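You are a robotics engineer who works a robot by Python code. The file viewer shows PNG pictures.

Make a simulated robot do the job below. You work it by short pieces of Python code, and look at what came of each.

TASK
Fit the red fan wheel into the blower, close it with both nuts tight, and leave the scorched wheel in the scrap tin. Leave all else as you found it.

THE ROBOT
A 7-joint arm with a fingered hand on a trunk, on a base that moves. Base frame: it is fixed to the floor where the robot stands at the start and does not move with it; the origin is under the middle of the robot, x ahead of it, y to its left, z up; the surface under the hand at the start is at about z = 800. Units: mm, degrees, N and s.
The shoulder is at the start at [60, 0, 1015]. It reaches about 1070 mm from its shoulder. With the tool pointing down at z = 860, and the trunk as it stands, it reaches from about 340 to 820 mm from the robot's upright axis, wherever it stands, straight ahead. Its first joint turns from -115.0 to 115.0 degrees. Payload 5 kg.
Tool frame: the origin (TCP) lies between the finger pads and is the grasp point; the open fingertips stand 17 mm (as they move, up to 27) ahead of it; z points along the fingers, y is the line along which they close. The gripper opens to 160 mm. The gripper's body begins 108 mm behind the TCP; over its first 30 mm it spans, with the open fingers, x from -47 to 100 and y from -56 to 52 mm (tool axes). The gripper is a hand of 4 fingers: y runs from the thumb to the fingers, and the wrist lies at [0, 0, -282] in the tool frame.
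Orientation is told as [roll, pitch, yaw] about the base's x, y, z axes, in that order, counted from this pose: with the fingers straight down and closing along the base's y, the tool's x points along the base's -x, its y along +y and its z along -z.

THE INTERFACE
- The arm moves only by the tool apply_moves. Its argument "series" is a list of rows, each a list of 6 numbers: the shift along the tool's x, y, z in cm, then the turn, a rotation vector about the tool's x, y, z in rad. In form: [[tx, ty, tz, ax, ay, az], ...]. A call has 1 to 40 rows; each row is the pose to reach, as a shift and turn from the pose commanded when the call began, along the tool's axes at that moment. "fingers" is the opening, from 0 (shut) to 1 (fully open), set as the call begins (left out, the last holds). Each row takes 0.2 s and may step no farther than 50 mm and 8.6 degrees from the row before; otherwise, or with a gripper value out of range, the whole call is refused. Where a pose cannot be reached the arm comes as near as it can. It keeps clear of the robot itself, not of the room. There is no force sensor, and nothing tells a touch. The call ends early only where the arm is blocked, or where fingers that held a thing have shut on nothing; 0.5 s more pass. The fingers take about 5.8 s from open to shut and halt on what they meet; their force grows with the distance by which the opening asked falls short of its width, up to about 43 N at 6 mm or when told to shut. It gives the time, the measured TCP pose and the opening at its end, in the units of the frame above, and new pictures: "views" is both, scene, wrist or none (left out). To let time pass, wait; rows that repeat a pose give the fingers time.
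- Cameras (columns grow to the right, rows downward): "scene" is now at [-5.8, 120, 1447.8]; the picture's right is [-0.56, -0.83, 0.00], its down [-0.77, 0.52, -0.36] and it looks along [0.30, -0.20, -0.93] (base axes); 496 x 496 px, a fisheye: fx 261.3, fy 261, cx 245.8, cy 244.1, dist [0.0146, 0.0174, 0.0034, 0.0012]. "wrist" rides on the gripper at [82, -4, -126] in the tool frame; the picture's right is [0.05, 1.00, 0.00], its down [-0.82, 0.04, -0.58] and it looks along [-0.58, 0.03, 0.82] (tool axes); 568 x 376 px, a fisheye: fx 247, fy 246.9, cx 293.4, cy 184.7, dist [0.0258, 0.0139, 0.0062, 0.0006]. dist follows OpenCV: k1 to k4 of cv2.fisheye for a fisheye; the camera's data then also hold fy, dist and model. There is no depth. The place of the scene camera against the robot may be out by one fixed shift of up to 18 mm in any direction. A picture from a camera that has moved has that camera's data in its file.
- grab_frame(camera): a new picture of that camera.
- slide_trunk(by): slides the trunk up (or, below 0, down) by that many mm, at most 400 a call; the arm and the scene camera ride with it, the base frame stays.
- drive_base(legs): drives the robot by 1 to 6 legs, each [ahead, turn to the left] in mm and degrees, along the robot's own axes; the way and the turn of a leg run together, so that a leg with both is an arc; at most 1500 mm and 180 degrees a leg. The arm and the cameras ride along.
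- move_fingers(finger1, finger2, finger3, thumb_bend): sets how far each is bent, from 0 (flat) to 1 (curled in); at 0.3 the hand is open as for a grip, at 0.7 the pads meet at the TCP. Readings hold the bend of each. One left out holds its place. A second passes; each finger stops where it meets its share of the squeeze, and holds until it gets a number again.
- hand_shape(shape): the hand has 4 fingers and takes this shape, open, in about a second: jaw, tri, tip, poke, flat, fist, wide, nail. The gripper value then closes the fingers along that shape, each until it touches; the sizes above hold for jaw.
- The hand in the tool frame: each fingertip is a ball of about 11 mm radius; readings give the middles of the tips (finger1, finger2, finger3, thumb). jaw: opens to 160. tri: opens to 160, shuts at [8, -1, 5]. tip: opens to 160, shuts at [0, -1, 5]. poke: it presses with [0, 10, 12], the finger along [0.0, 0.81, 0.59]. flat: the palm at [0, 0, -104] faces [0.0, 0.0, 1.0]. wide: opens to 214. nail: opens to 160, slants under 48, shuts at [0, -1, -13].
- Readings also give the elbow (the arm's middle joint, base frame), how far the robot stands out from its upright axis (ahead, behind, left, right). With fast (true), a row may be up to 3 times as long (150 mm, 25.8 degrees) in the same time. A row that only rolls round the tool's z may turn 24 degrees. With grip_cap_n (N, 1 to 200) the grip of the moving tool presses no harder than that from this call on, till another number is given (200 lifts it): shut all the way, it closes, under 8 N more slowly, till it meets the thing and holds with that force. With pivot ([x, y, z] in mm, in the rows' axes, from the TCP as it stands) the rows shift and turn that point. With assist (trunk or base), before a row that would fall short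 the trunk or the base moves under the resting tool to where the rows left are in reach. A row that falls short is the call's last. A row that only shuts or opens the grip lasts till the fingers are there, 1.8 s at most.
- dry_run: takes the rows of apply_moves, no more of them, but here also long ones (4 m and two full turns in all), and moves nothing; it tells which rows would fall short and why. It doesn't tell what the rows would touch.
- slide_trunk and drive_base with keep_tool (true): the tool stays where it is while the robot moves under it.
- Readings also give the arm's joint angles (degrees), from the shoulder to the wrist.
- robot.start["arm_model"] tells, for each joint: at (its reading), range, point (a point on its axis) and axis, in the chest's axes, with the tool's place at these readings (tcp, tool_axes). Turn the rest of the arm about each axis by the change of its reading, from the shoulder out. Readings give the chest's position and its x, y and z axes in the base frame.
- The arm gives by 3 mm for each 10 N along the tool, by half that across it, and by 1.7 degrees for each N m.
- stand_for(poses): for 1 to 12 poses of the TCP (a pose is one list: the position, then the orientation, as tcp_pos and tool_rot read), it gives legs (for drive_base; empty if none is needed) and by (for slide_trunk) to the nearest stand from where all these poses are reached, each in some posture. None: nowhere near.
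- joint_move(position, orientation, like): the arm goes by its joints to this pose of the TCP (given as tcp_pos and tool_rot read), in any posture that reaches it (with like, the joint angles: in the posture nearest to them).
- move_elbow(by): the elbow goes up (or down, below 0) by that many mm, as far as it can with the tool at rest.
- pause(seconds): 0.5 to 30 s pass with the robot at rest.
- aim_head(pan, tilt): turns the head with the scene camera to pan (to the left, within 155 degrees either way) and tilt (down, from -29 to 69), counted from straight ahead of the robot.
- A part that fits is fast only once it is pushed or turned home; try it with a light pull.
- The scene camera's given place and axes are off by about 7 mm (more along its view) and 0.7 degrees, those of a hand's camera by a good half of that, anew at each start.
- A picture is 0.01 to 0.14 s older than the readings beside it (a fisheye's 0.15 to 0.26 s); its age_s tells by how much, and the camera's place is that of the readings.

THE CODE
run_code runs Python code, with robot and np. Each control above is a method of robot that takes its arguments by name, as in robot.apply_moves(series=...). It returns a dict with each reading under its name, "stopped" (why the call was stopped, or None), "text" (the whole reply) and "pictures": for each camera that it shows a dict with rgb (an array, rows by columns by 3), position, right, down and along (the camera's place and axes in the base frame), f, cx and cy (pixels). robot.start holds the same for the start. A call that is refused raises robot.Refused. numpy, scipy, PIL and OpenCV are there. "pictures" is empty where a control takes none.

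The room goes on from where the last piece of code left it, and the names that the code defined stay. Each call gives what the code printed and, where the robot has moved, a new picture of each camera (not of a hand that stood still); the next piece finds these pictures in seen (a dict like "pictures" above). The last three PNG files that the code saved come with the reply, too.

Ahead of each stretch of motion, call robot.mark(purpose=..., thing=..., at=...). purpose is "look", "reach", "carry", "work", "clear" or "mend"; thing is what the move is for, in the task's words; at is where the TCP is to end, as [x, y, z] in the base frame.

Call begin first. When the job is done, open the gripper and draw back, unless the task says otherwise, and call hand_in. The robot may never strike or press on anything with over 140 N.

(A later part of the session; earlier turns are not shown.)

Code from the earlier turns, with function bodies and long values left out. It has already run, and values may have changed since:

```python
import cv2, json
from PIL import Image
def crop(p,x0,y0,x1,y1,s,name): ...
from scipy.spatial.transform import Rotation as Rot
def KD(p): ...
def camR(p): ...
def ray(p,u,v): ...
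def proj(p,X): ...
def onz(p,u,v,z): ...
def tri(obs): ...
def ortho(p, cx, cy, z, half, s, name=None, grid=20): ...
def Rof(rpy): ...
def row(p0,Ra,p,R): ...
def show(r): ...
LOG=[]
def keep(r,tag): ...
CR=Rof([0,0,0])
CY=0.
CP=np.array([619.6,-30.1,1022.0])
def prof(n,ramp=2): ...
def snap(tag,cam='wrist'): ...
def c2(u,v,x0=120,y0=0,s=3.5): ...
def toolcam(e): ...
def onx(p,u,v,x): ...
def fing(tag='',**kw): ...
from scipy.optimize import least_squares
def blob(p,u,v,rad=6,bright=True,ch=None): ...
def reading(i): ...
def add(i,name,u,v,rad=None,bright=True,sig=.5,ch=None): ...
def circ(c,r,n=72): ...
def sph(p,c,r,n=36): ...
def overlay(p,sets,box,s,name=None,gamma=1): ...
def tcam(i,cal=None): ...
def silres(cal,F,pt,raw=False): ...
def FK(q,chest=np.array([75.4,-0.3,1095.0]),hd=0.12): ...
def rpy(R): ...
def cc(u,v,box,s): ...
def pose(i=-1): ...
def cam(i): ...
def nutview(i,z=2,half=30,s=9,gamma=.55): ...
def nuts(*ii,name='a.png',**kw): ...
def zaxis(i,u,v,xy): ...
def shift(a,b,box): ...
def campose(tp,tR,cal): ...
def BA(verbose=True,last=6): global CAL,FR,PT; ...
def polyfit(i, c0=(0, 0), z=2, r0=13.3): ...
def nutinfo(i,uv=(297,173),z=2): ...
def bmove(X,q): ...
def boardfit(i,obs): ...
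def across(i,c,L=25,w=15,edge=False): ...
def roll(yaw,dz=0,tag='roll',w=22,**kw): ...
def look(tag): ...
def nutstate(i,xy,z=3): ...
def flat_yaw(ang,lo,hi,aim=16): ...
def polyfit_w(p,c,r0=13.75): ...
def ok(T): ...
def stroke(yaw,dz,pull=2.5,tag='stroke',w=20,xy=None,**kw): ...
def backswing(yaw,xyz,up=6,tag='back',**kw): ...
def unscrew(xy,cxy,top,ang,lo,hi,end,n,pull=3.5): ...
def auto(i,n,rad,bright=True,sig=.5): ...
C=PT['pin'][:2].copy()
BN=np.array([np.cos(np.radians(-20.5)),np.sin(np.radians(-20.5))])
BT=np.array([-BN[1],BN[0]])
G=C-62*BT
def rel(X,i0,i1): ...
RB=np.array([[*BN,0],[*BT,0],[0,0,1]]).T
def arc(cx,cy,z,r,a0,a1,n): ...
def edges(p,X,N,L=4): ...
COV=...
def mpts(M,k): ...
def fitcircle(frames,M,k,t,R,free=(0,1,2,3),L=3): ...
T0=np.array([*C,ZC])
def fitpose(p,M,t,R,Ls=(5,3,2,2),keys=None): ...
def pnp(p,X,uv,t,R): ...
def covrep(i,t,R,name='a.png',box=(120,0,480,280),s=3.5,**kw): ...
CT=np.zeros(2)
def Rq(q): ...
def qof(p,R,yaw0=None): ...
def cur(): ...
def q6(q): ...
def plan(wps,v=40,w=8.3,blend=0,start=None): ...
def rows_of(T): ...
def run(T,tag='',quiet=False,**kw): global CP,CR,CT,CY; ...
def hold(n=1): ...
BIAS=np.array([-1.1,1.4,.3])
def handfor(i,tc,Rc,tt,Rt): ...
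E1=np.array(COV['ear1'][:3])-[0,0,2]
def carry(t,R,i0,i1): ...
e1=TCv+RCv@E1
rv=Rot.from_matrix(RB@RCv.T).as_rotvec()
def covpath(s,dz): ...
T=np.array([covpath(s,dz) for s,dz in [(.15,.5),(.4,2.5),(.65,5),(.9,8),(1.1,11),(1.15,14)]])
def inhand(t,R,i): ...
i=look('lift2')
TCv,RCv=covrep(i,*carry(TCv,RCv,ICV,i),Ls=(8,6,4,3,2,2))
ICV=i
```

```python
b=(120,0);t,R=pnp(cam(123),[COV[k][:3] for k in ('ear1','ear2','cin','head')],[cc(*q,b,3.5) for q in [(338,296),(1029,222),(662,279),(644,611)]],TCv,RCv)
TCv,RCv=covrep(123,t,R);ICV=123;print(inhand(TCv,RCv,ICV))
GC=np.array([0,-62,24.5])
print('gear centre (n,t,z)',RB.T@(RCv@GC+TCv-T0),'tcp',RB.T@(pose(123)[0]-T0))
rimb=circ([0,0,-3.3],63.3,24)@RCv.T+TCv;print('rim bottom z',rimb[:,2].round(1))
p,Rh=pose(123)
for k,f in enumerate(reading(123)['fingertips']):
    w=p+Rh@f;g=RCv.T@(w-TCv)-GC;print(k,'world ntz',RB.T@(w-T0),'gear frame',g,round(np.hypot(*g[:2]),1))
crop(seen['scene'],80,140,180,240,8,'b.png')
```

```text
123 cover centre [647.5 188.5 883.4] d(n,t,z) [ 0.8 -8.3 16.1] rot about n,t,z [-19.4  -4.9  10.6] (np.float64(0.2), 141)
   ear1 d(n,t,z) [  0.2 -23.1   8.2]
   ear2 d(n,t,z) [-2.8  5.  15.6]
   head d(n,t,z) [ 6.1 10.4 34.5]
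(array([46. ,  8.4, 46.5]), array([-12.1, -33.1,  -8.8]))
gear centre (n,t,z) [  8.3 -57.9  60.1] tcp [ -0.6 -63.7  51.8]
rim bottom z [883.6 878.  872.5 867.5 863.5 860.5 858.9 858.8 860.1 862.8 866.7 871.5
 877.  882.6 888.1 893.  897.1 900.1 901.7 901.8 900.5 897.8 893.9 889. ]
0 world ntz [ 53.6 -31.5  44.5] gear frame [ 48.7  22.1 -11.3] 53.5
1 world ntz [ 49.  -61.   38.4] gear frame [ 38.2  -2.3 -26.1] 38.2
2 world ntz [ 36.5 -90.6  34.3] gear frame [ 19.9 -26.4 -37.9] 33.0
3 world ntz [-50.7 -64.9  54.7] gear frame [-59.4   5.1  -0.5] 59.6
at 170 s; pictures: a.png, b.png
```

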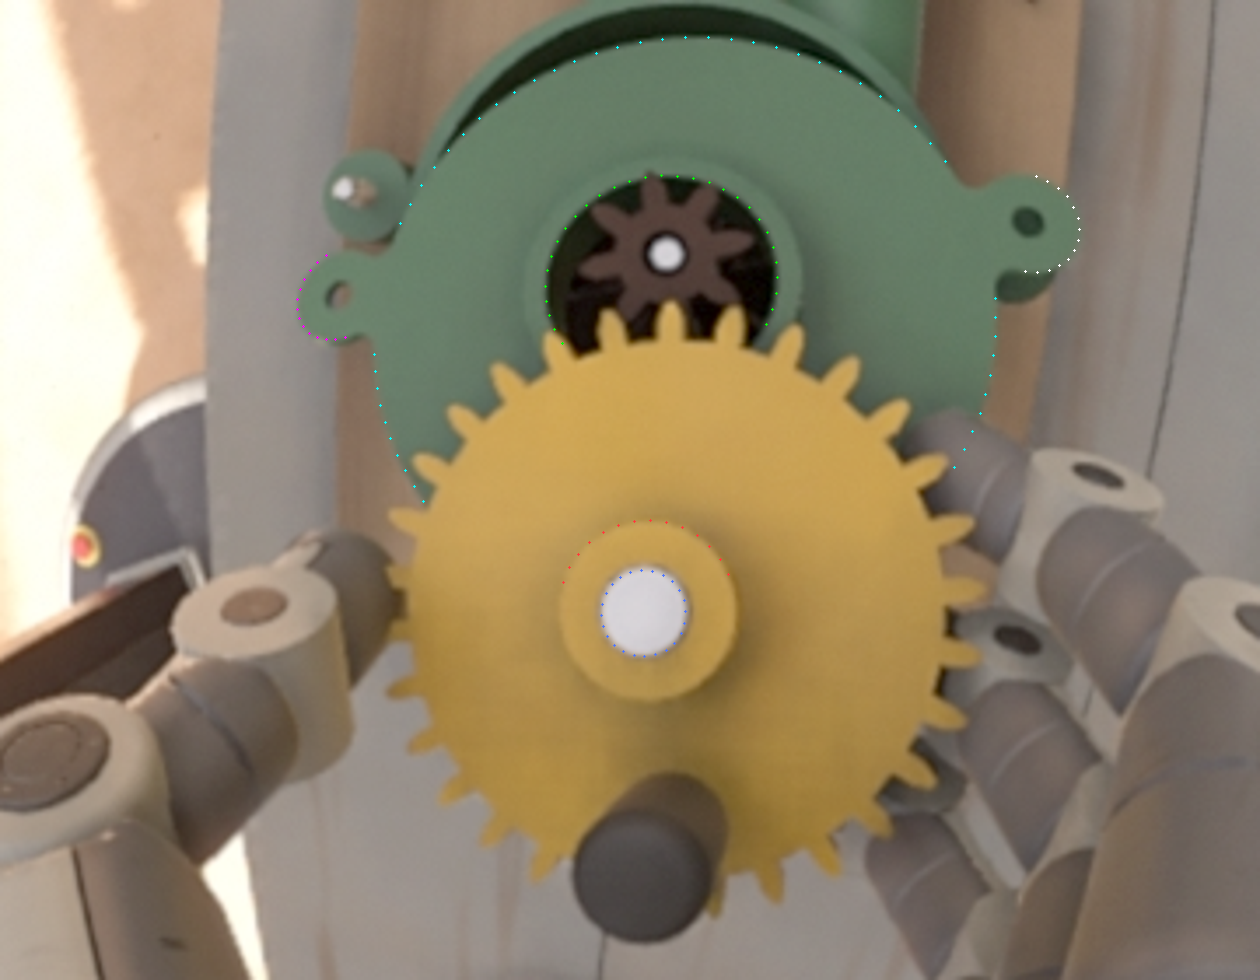

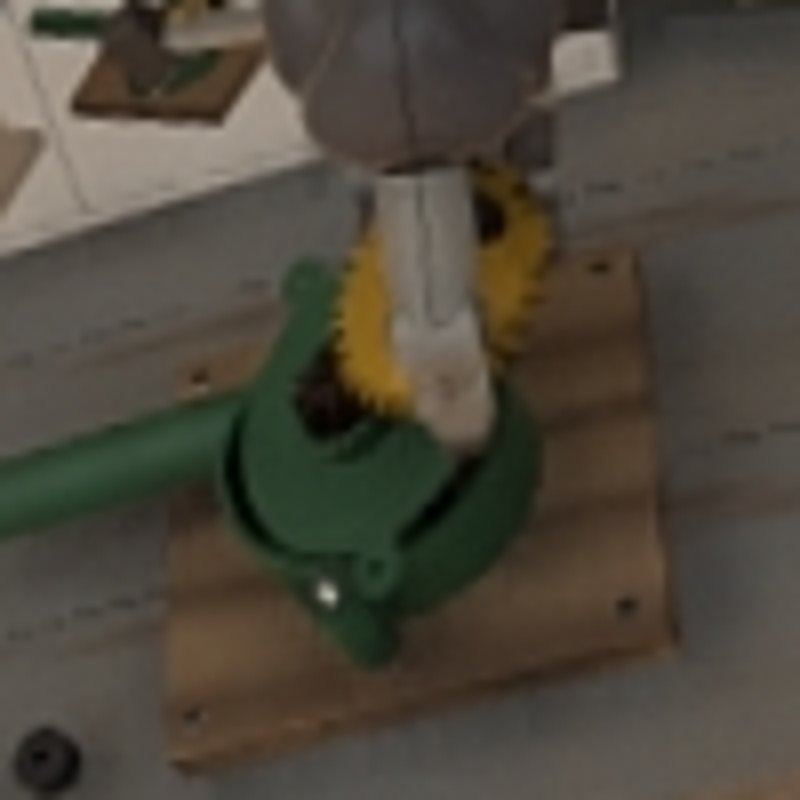

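```python
q=cur();a=q+np.r_[10*BN+1*BT,-2,3,0,0];b_=q+np.r_[14*BN+0*BT,-30,5,0,0]
robot.mark(purpose='mend',thing='blower cover',at=b_[:3].tolist())
run(ok(plan([a,b_],v=4,blend=4)),'lay cover')
i=look('laid');print(reading(i)['fingertips'])
overlay(cam(i),[],(120,0,480,280),3.5,'a.png',gamma=.7);
```

```text
124 lay cover cmd [ 639.7  131.2  889.9 -104.6   15.3    3.5] | None [639.4, 132.0, 894.7] [-7.9, 14.4, -105.6] w 74.6 [[30.3, 52.0, 6.2], [0.1, 52.7, 6.3], [-29.6, 35.8, 5.2], [0.0, -50.7, 4.0]] j7 6.8
126 laid
 pose [639.7 132.5 892.8] [-7.97, 14.48, -105.55] -cmd [0.  1.3 2.9]
[[30.3, 52.0, 6.2], [0.1, 52.7, 6.3], [-29.6, 35.8, 5.2], [0.0, -50.7, 4.0]]
at 174 s; pictures: scene, wrist, a.png
```

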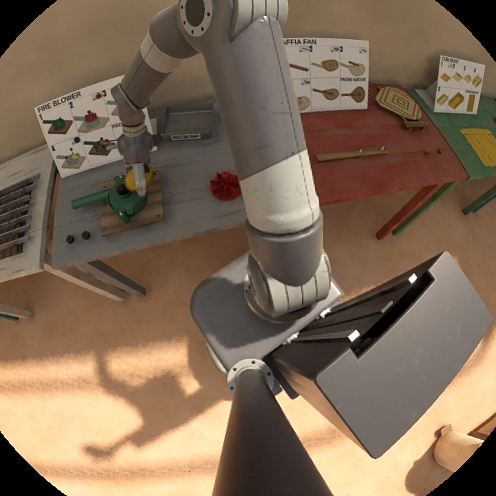

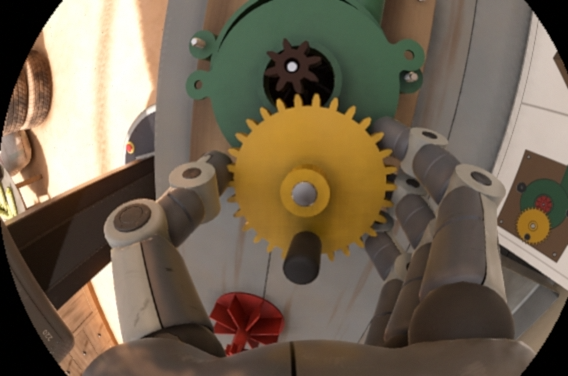

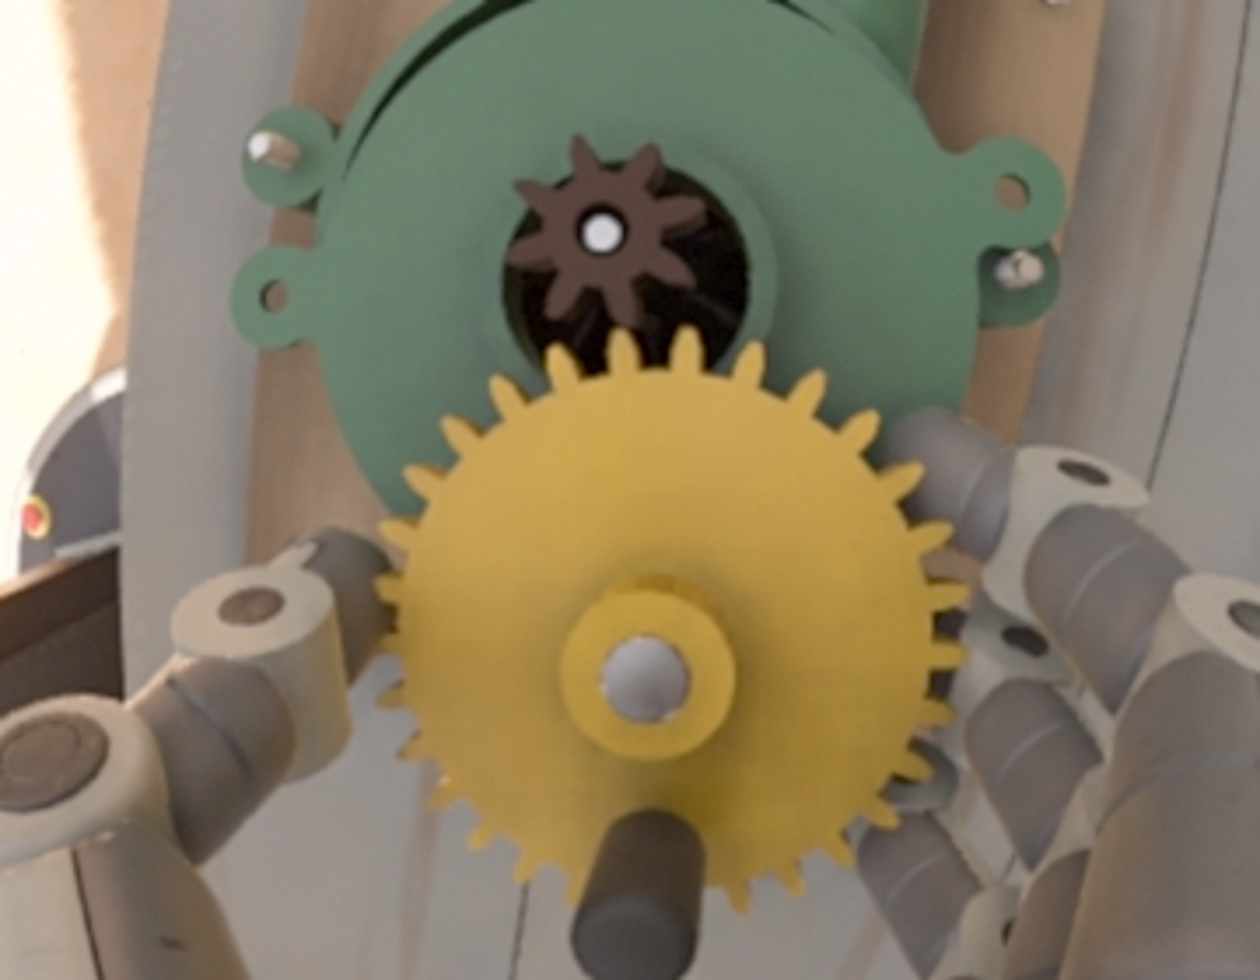

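```python
b=(120,0);t,R=pnp(cam(126),[COV[k][:3] for k in ('ear1','ear2','cin','head')],[cc(*q,b,3.5) for q in [(274,296),(1012,192),(626,275),(645,678)]],TCv,RCv)
TCv,RCv=covrep(126,t,R,'b.png');ICV=126
gc=RCv@GC+TCv;print('gear centre (n,t,z)',RB.T@(gc-T0),'tcp',RB.T@(pose(126)[0]-T0))
rimb=circ([0,0,-3.3],63.3,24)@RCv.T+TCv;print('rim bottom z',rimb[:,2].round(1))
p,Rh=pose(126)
for k,f in enumerate(reading(126)['fingertips']):
    w=p+Rh@f;g=RCv.T@(w-TCv)-GC;print(k,'world ntz',RB.T@(w-T0),'gear frame',g,round(np.hypot(*g[:2]),1))
```

```text
126 cover centre [650.9 188.7 870.4] d(n,t,z) [ 3.9 -7.   3.1] rot about n,t,z [-6.1 -1.8 17.6] (np.float64(0.16), 121)
   ear1 d(n,t,z) [  3.7 -29.5   0.7]
   ear2 d(n,t,z) [-3.3 14.3  2.7]
   head d(n,t,z) [20.6  0.7  9.7]
gear centre (n,t,z) [ 21.4 -63.3  34.2] tcp [ 13.1 -63.5  25.5]
rim bottom z [868.  866.1 864.4 862.8 861.5 860.6 860.1 860.1 860.6 861.6 862.9 864.4
 866.2 868.1 869.8 871.4 872.7 873.6 874.1 874.  873.6 872.6 871.3 869.7]
0 world ntz [ 60.8 -26.5  20.2] gear frame [ 48.5  24.5 -12.1] 54.3
1 world ntz [ 64.  -55.5  12.4] gear frame [ 42.6  -3.1 -22.9] 42.7
2 world ntz [ 50.  -86.5   8.3] gear frame [ 19.8 -27.7 -29.4] 34.1
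3 world ntz [-37.4 -68.6  28.5] gear frame [-57.7  13.2  -3.5] 59.2
at 174 s; pictures: b.png
```

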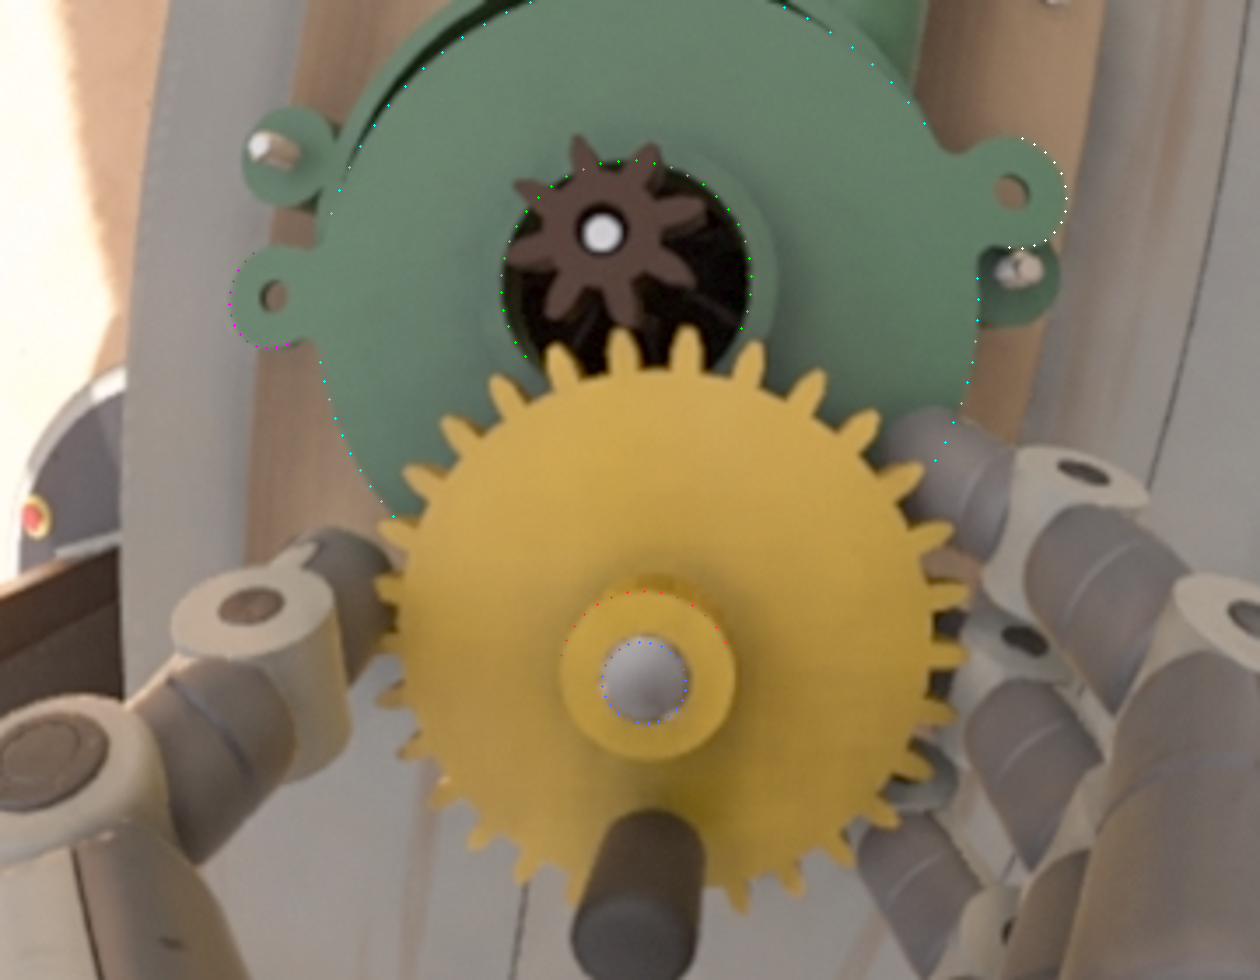

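```python
G2=C+22.7*BN-66*BT
q=cur();a=q+np.r_[3*BN,0,0,0,0];b_=np.r_[G2-BIAS[:2],896,-100,6,1.4]
T=np.vstack([np.linspace(q,a,6)[1:],np.linspace(a,b_,8)[1:]])
T2=plan([[*(G2-BIAS[:2]),919,-85],[*(G2-BIAS[:2]),919,-3]],start=b_,blend=8,v=15)
robot.mark(purpose='mend',thing='blower cover',at=T2[-1,:3].tolist())
run(ok(np.vstack([T,T2])),'regrip',fingers=0.85)
i=look('above gear');print(reading(i)['fingertips'])
Rz=lambda a:Rot.from_euler('z',a,degrees=True).as_matrix()
t=T0+RB@[3.9,-7.3,0];R=RB@Rz(17.6)
overlay(cam(i),[mpts(COV,k)[0]@R.T+t for k in COV],(120,0,480,280),3.5,'a.png',gamma=.7);
```

```text
127 regrip cmd [648.9 125.4 919.   -3.    0.    0. ] | None [647.2, 127.9, 920.0] [0.2, 0.1, -3.0] w 138.5 [[29.7, 79.1, 7.0], [0.2, 78.9, 7.2], [-30.1, 79.0, 7.0], [0.1, -81.4, 3.4]] j7 -70.0
129 above gear
 pose [647.6 127.7 919.1] [0.28, 0.06, -3.1] -cmd [-1.3  2.3  0.1]
[[29.7, 79.1, 7.0], [0.2, 78.9, 7.2], [-30.1, 79.0, 7.0], [0.1, -81.4, 3.4]]
at 181 s; pictures: scene, wrist, a.png
```

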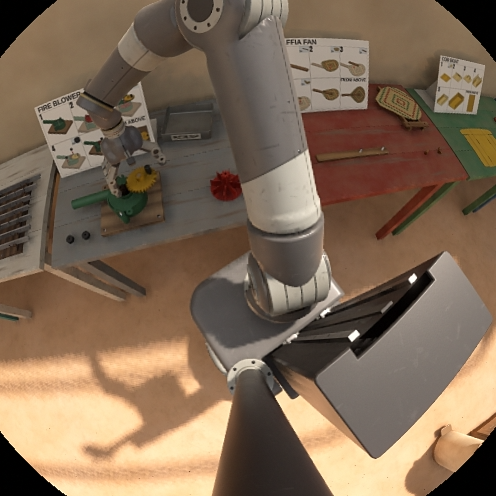

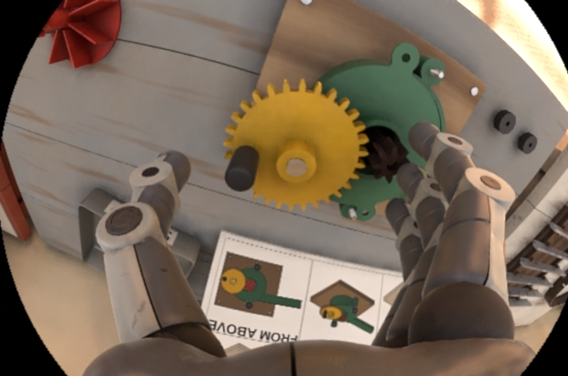

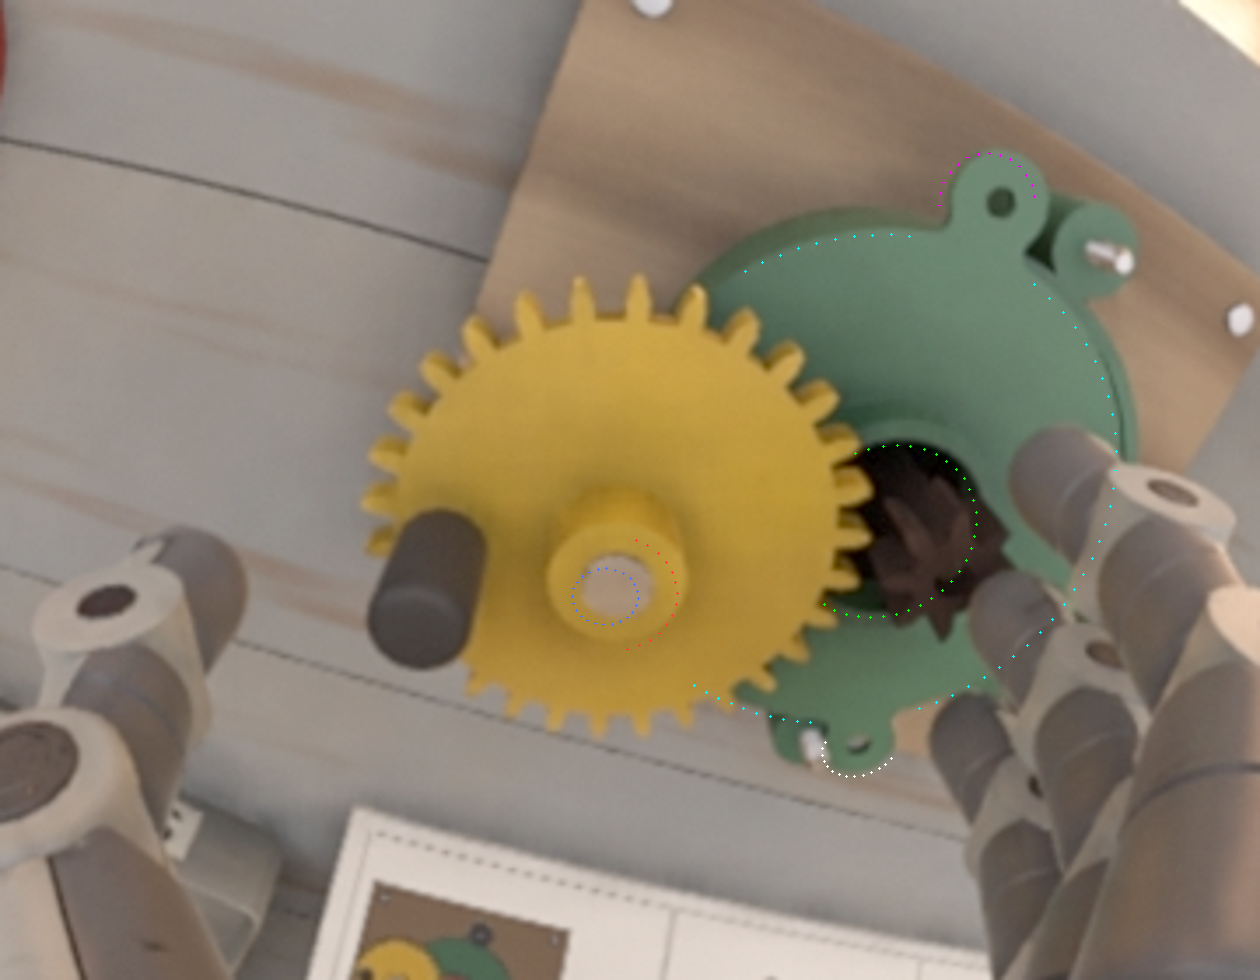

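```python
def handcaps(i):
    p,R=pose(i);caps=[]
    for k,f in enumerate(reading(i)['fingertips']):
        x,y,z=f
        if k<3: d=[x,np.interp(y,[7,46.5,90,124],[28,61.7,84,105]),np.interp(y,[7,46.5,90,124],[-14,-19,-23.6,-37])];m=[x,np.interp(y,[7,46,90,124],[53,67,70,78]),np.interp(y,[7,46,90],[-49,-60,-61])];b=[x,45,-110];r=12
        else: d=[x,-np.interp(-y,[23,49,92],[36,54,84]),-20];m=[x,-np.interp(-y,[23,49,92],[58,71,68]),-57];b=[x,-45,-110];r=14
        P=[p+R@np.array(q,float) for q in (f,d,m,b)]
        caps+=[(P[0],P[1],r),(P[1],P[2],r+3),(P[2],P[3],r+5)]
    return caps
def visible(o,X,caps,discs=()):
    s=np.linspace(0.02,.98,50)[None,:,None];Q=o+(X[:,None]-o)*s;vis=np.ones(len(X),bool)
    for a,b,r in caps:
        u=np.clip(((Q-a)@(b-a))/((b-a)@(b-a)),0,1);vis&=(np.linalg.norm(Q-a-u[...,None]*(b-a),axis=2)>r).all(1)
    for c,nv,r in discs:
        tt=((c-o)@nv)/((X-o)@nv);Y=o+(X-o)*tt[:,None];vis&=~((tt<.985)&(np.linalg.norm(Y-c,axis=1)<r))
    return vis
def fitpose(p,M,t,R,Ls=(5,3,2,2),keys=None,caps=(),discs=None):
    X0=np.vstack([mpts(M,k)[0] for k in (keys or M)]);Tn0=np.vstack([mpts(M,k)[1] for k in (keys or M)])
    for L in Ls:
        v=visible(p['position'],X0@R.T+t,caps,[(R@c+t,R[:,2],r) for c,r in (discs or [])]);X=X0[v];Tn=Tn0[v]
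        e,n,g=edges(p,X@R.T+t,(0,Tn@R.T),L)
        f=lambda d:(((proj(p,X@(Rot.from_rotvec(d[3:],degrees=True).as_matrix()@R).T+t+d[:3])-e)*n).sum(1))[g]
        s=least_squares(f,np.zeros(6),loss='cauchy',f_scale=.5);t=t+s.x[:3];R=Rot.from_rotvec(s.x[3:],degrees=True).as_matrix()@R
    return t,R,(round(float(np.median(np.abs(s.fun))),2),int(g.sum())),X[g]
PINCAP=[(np.r_[C,884],np.r_[C,890],18)]
def covrep(i,t,R,name='a.png',box=(120,0,480,280),s=3.5,extra=(),pin=True,**kw):
    t,R,q,X=fitpose(cam(i),COV,t,R,caps=handcaps(i)+(PINCAP if pin else []),discs=[(np.array([0,-62,28.]),52),(np.array([0,-62,20.]),52)],**kw)
    print(i,'cover centre',t,'d(n,t,z)',RB.T@(t-T0),'rot about n,t,z',Rot.from_matrix(RB.T@R).as_rotvec(degrees=True),q)
    for k in ('ear1','ear2','head'): Y=np.array(COV[k][:3]);print('  ',k,'d(n,t,z)',RB.T@(R@Y+t-RB@Y-T0))
    if name: overlay(cam(i),[X@R.T+t]+list(extra),box,s,name,gamma=.7)
    return t,R
COV['rim'][4]=[(-80,-3,20),(25,155,30),(183,260,20)];COV['cin'][4]=[(0,350,36)];COV['hub'][4]=[(0,345,24)]
b=(120,0);t,R=pnp(cam(129),[COV[k][:3] for k in ('ear1','ear2','cin','head')],[cc(*q,b,3.5) for q in [(1001,202),(859,744),(892,527),(617,586)]],t,R)
TCv,RCv=covrep(129,t,R,'b.png',keys=['rim','ear1','ear2','cin','head']);ICV=129
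# gear top and bottom heights from tooth tips in the side view 20 and the root circle
GM={'root':[0,-61.7,28,43.,[(a-1,a+1,2) for a in np.arange(0,360,11.25)]]}
def ring(i,c,z,t=T0,R=RB,r0=38,r1=56):
    a=np.radians(np.arange(0,360,.25));r=np.arange(r1,r0,-.125);X=np.stack([c[0]+r[:,None]*np.cos(a),c[1]+r[:,None]*np.sin(a),z+0*r[:,None]*a],-1)
    uv=proj(cam(i),X.reshape(-1,3)@R.T+t).reshape(len(r),len(a),2).astype(np.float32)
    im=cv2.remap(np.asarray(cam(i)['rgb']),uv[...,0],uv[...,1],cv2.INTER_CUBIC);im[int((r1-43)*8),::8]=(0,255,255);im[int((r1-50)*8),::8]=(0,255,255);return im
Image.fromarray(np.vstack([ring(i,(0,-61.9),z) for z in (26,28.5) for i in (99,71,108)]+[ring(129,(0,-61.9),28.5,TCv,RCv)])).save('a.png')
hp=[(cam(108),*cc(632,901,b,3.5)),(cam(99),*cc(567,993,(150,40),4)),(cam(89),*cc(1205,420,(330,30),6))]
X=tri(hp);print('handle top',RB.T@(X[0]-T0),X[1])
print('handle now',RCv.T@(onz(cam(129),*cc(418,630,b,3.5),X[0][2])-TCv))
overlay(cam(53),[circ([*G,887.8],49.7,64),circ([*G,895.8],49.7,64)],(0,220,110,320),10,'c.png',gamma=.6);
```

```text
129 cover centre [649.2 189.3 867.8] d(n,t,z) [ 2.1 -6.9  0.5] rot about n,t,z [-1.4 -0.2 16.1] (0.2, 83)
   ear1 d(n,t,z) [  1.6 -27.5   0.2]
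   ear2 d(n,t,z) [-4.2 12.6  0.1]
   head d(n,t,z) [19.1 -3.4  2. ]
handle top [  3.5 -95.6  60.6] [array([0.1, 1. ]), array([-0.2, -0.3]), array([-0.7,  0.1])]
handle now [  1.1 -95.3  57.8]
at 181 s; pictures: b.png, a.png, c.png
```

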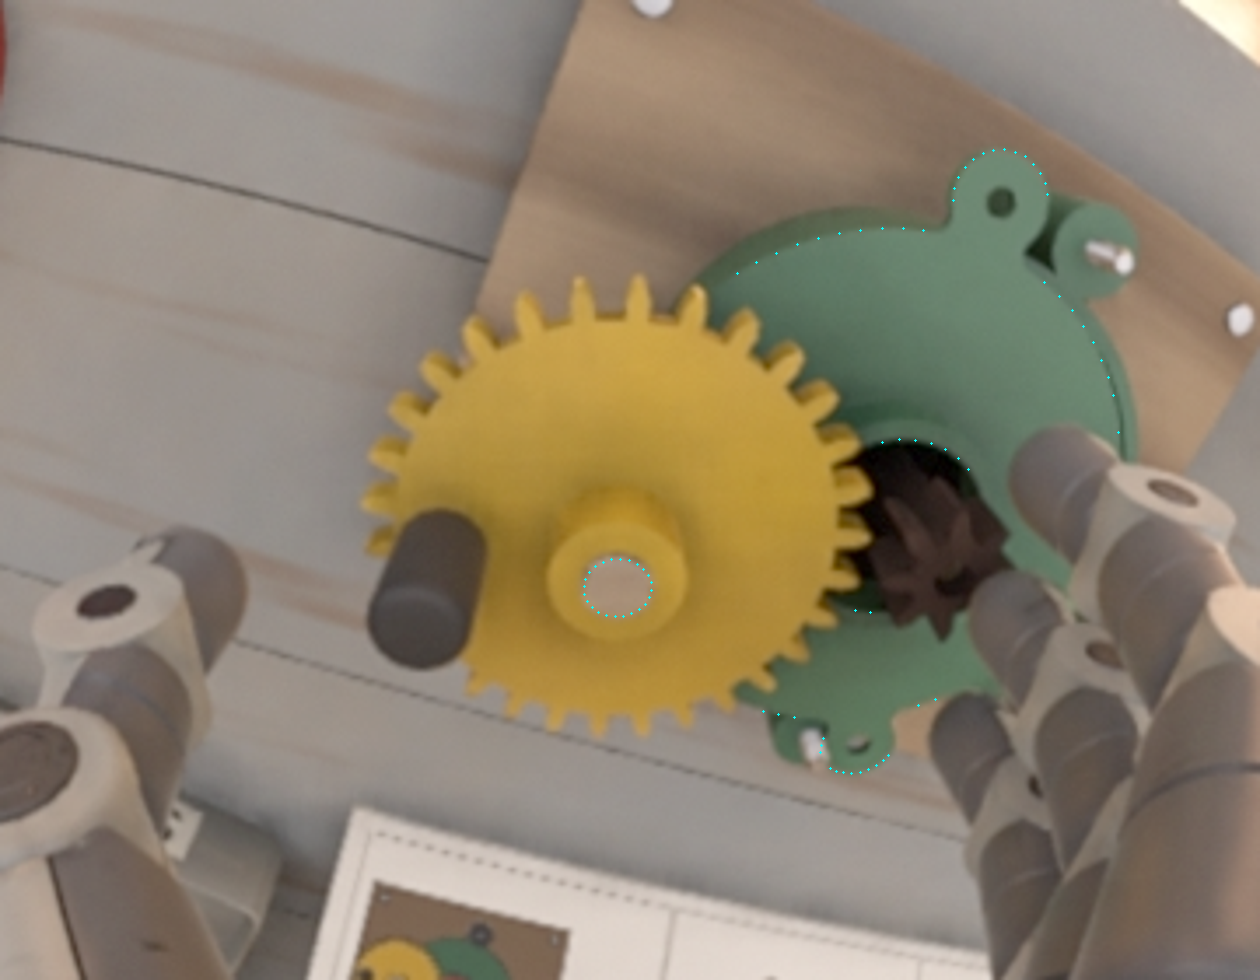

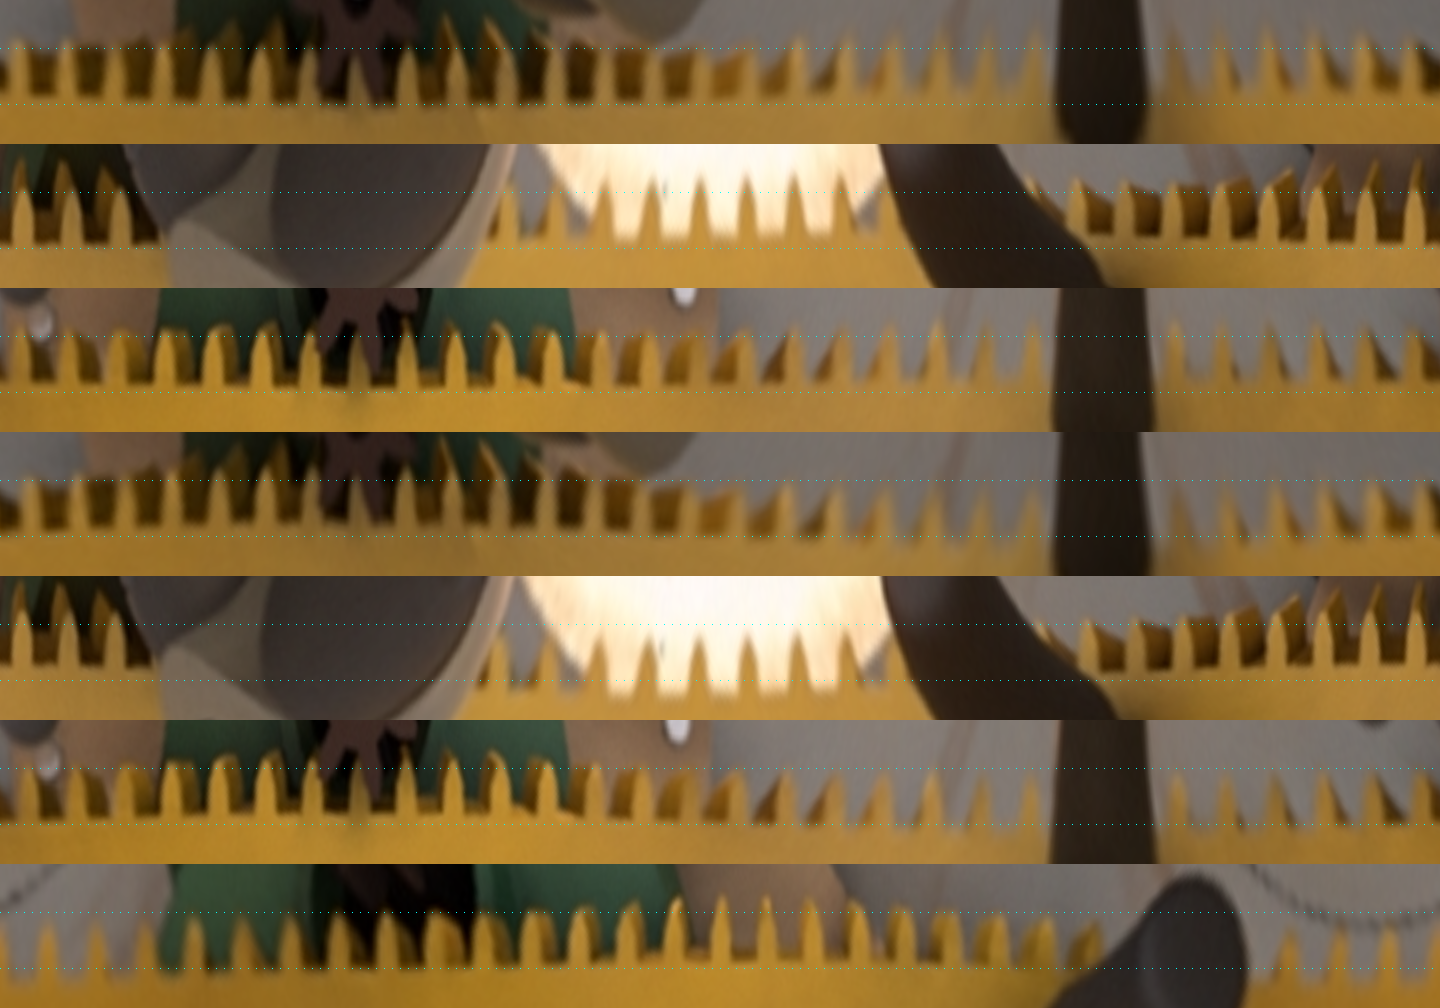

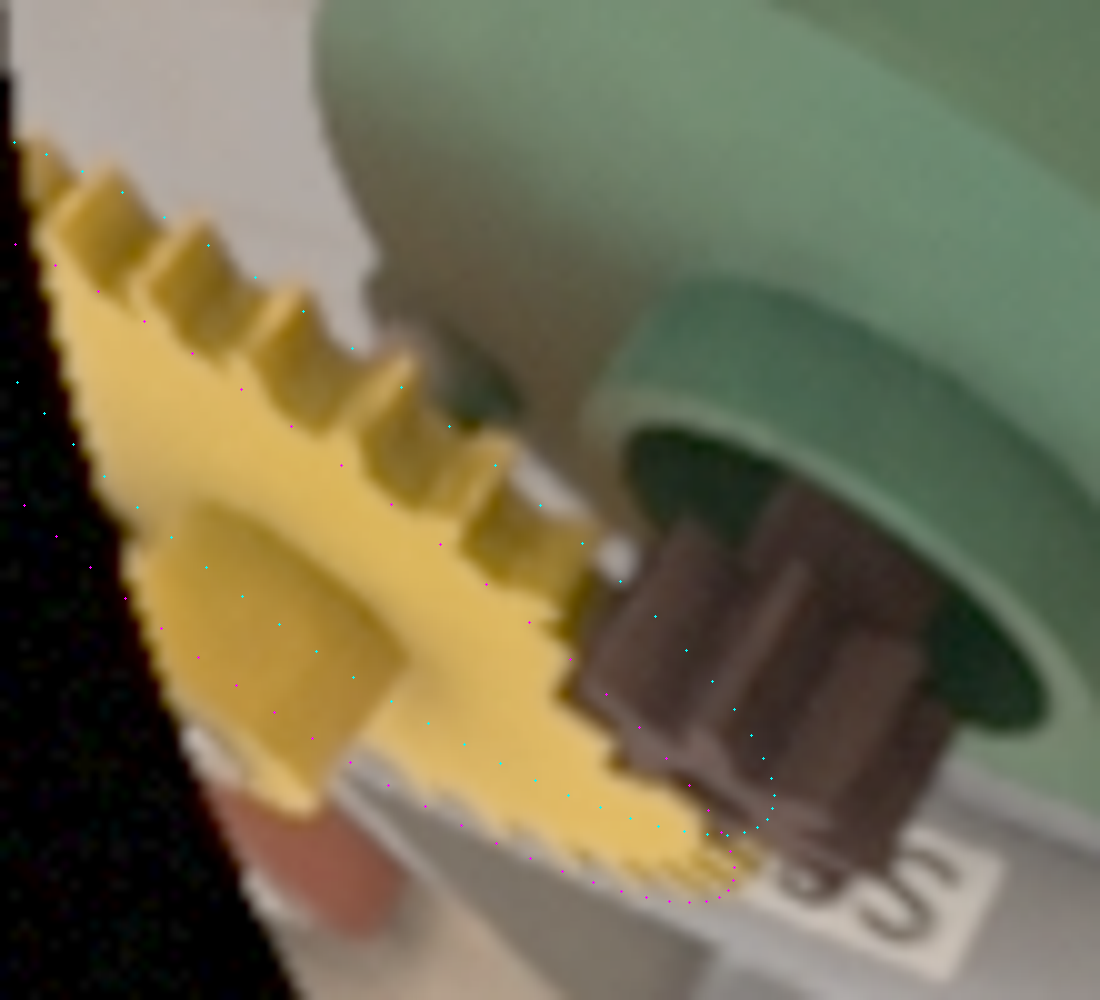

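```python
GC=np.array([0,-61.9,22.4]);gc=TCv+RCv@GC;print(gc)
BIAS=np.array([-1.2,2.0,.3])
tgt=np.r_[gc[:2],897.5]
robot.mark(purpose='reach',thing='blower cover',at=tgt.tolist())
fing('preshape',finger1=0.46,finger2=0.17,finger3=0.46,thumb_bend=0.42)
run(plan([[*(tgt-BIAS),-4.4]],v=10),'at gear2',grip_cap_n=200)
i=look('at gear2');print(reading(i)['fingertips'])
TCv,RCv=covrep(i,TCv,RCv,keys=['rim','ear1','ear2','cin','head']);ICV=i
def tipsrep(i):
    p,Rh=pose(i)
    for k,f in enumerate(reading(i)['fingertips']):
        w=p+Rh@f;g=RCv.T@(w-TCv)-GC;print('  tip',k,'gear frame',g,round(np.hypot(*g[:2]),1))
tipsrep(i)
```

```text
[644.5 128.2 891.7]
130 preshape | None [647.4, 127.7, 919.9] [0.3, 0.0, -3.1] w 116.2 [0.46, 0.24, 0.46, 0.41] [[29.1, 59.1, 5.3], [-0.2, 99.1, 2.3], [-29.9, 58.3, 6.1], [-0.4, -68.8, 4.1]]
131 at gear2 cmd [645.7 126.2 897.2  -4.4   0.    0. ] | None [645.9, 127.6, 899.2] [0.0, 0.0, -4.4] w 115.9 [[29.1, 59.1, 5.3], [-0.2, 107.2, -2.3], [-29.9, 58.3, 6.1], [-0.4, -68.8, 4.1]] j7 -66.2
133 at gear2
 pose [646.2 128.  898.7] [0.09, -0.04, -4.37] -cmd [0.5 1.8 1.5]
[[29.1, 59.1, 5.3], [-0.2, 107.2, -2.3], [-29.9, 58.3, 6.1], [-0.4, -68.8, 4.1]]
133 cover centre [649.4 189.4 867.4] d(n,t,z) [ 2.3 -6.8  0.1] rot about n,t,z [-1.4 -0.1 16.2] (0.21, 74)
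   ear1 d(n,t,z) [  1.8 -27.5  -0.1]
   ear2 d(n,t,z) [-4.1 12.9 -0.4]
   head d(n,t,z) [19.5 -3.3  1.6]
  tip 0 gear frame [-27.6  58.9   3.6] 65.1
  tip 1 gear frame [  1.7 106.8  12.5] 106.8
  tip 2 gear frame [31.4 58.   2.9] 66.0
  tip 3 gear frame [  1.7 -69.    1.6] 69.0
at 184 s; pictures: scene, wrist, a.png
```

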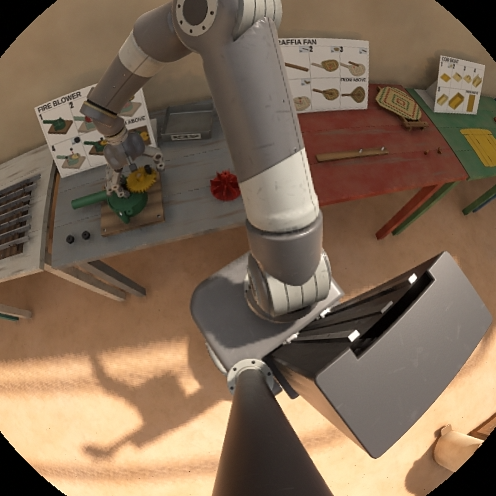

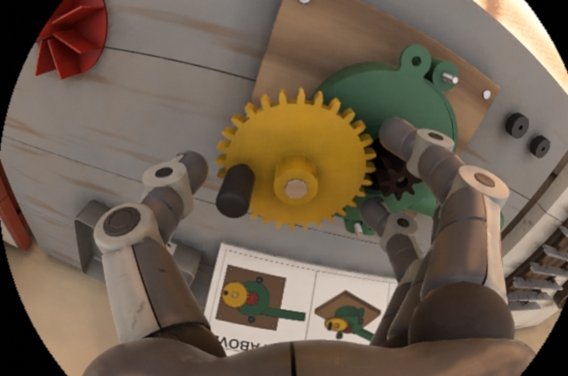

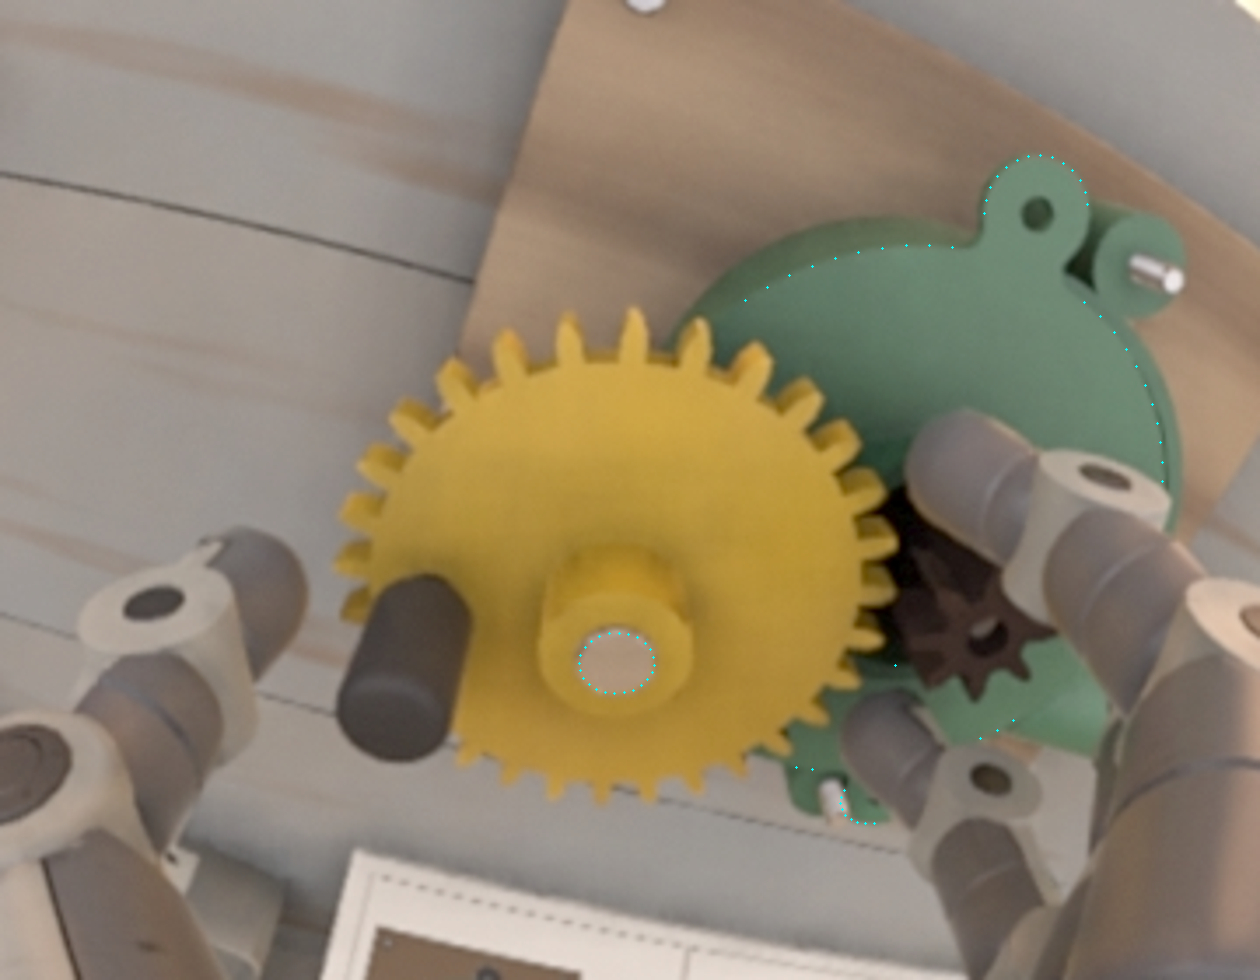

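```python
run([cur()+[-1.7,0.1,-1.8,0,0,0]],'trim')
fing('grip gear',finger1=0.54,finger3=0.54,thumb_bend=0.505)
i=look('gear gripped2');print(reading(i)['fingertips'])
TCv,RCv=covrep(i,TCv,RCv,keys=['rim','ear1','ear2','cin','head']);ICV=i;tipsrep(i)
```

```text
134 trim cmd [644.  126.3 895.4  -4.4   0.    0. ] | None [643.3, 128.6, 897.9] [0.1, -0.1, -4.5] w 115.8 [[29.1, 59.1, 5.3], [-0.2, 107.2, -2.3], [-29.9, 58.3, 6.1], [-0.4, -68.8, 4.1]] j7 -65.9
135 grip gear | None [643.2, 128.1, 901.2] [-0.1, -0.3, -4.4] w 91.5 [0.53, 0.17, 0.51, 0.45] [[30.4, 44.5, 7.8], [-0.2, 107.2, -2.3], [-30.5, 48.2, 5.4], [0.3, -56.8, 5.1]]
137 gear gripped2
 pose [645.3 125.6 901.1] [-0.33, -0.4, -4.63] -cmd [ 1.3 -0.7  5.7]
[[29.6, 49.4, 6.0], [-0.2, 107.2, -2.3], [-30.3, 51.3, 6.9], [-0.2, -50.7, 5.4]]
137 cover centre [650.4 190.  872.6] d(n,t,z) [ 3.  -5.9  5.3] rot about n,t,z [ 3.6  1.4 16.8] (0.32, 63)
   ear1 d(n,t,z) [  2.6 -27.4   7.1]
   ear2 d(n,t,z) [-3.7 14.3  5.1]
   head d(n,t,z) [22.3 -5.7  1.1]
  tip 0 gear frame [-30.   48.6   0.1] 57.1
  tip 1 gear frame [  0.6 106.4   4.9] 106.4
  tip 2 gear frame [30.  49.5  0.4] 57.9
  tip 3 gear frame [ -1.8 -51.7   8.4] 51.7
at 186 s; pictures: scene, wrist, a.png
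```

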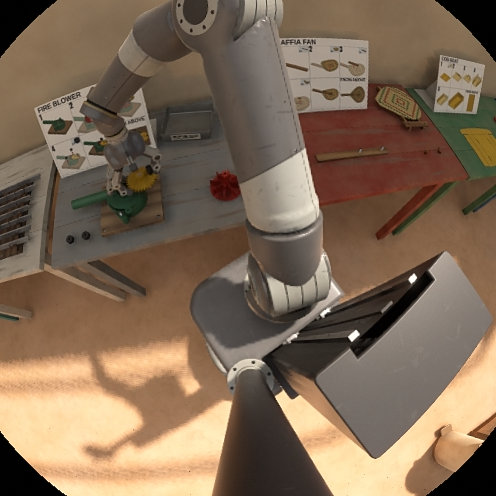

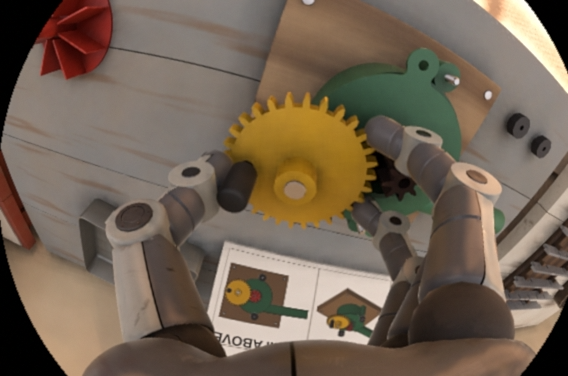

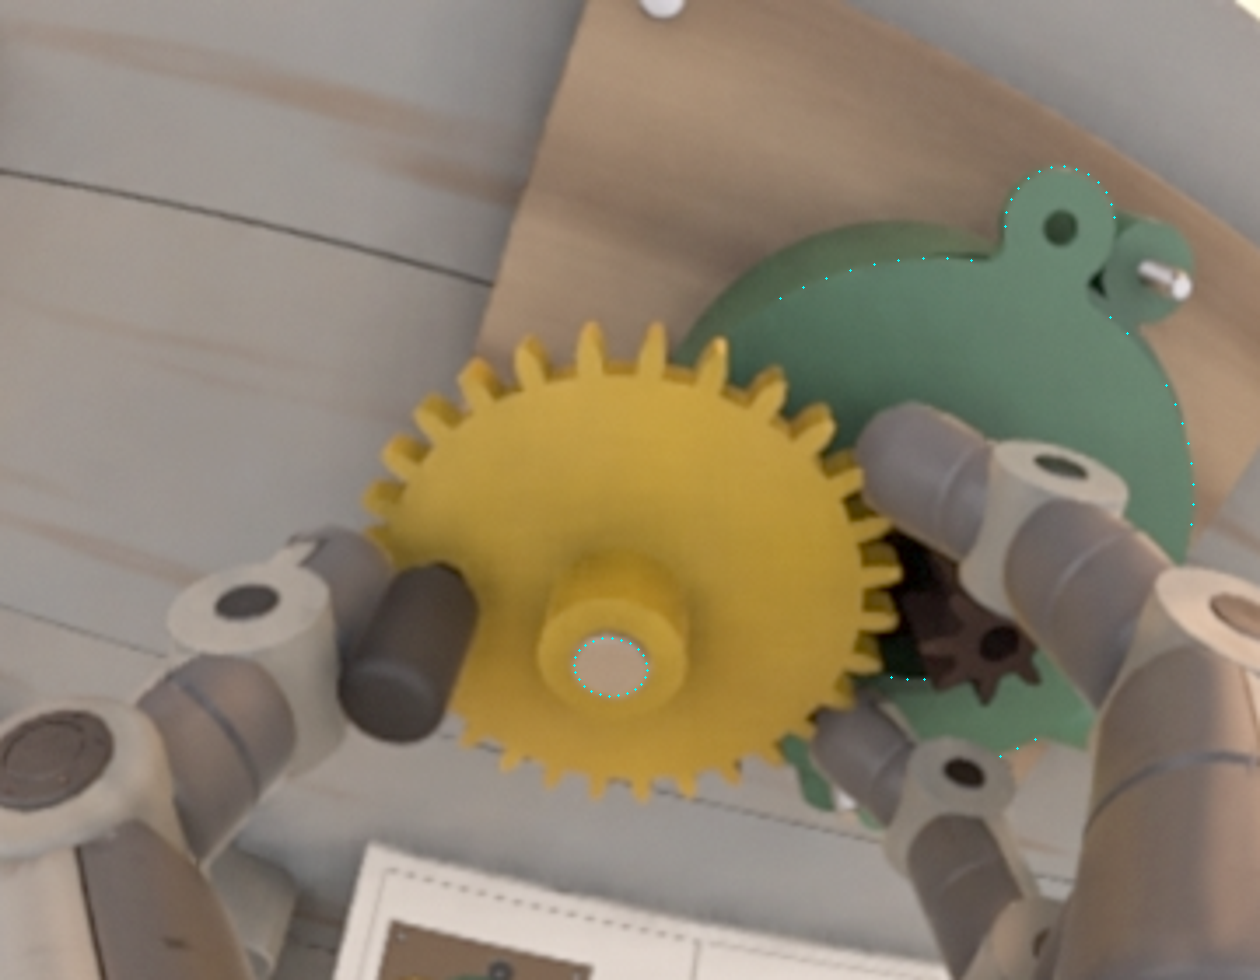

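```python
robot.mark(purpose='mend',thing='blower cover',at=[644.5,128,893])
fing('reopen',finger1=0.46,finger3=0.46,thumb_bend=0.42)
i=look('reopened');print(reading(i)['fingertips'])
KEYS=['rim','ear1','ear2','cin','head']
TCv,RCv=covrep(i,T0+RB@[2.5,-6.5,0],RB@Rot.from_rotvec([-1,0,16.4],degrees=True).as_matrix(),keys=KEYS,Ls=(7,5,3,2,2));ICV=i;tipsrep(i)
```

```text
138 reopen | None [643.6, 128.8, 896.9] [0.1, -0.1, -4.4] w 114.2 [0.46, 0.17, 0.51, 0.4] [[29.8, 59.6, 5.8], [-0.2, 107.2, -2.3], [-30.7, 47.7, 6.3], [0.7, -66.8, 5.1]]
140 reopened
 pose [643.8 127.8 897. ] [0.1, -0.06, -4.52] -cmd [-0.2  1.5  1.6]
[[30.2, 58.0, 6.1], [-0.2, 107.2, -2.3], [-30.1, 63.1, 7.4], [0.1, -65.7, 4.5]]
140 cover centre [646.  188.  867.8] d(n,t,z) [-0.4 -9.3  0.5] rot about n,t,z [-1.4 -0.3 17.2] (0.2, 72)
   ear1 d(n,t,z) [ -0.8 -31.2   0.1]
   ear2 d(n,t,z) [-7.4 11.5  0.3]
   head d(n,t,z) [17.7 -5.5  2. ]
  tip 0 gear frame [-27.7  59.7   0.7] 65.8
  tip 1 gear frame [  3.8 108.   10.4] 108.1
  tip 2 gear frame [32.7 63.5 -0.5] 71.5
  tip 3 gear frame [ -0.3 -64.6  -0.9] 64.6
at 188 s; pictures: scene, wrist, a.png
```

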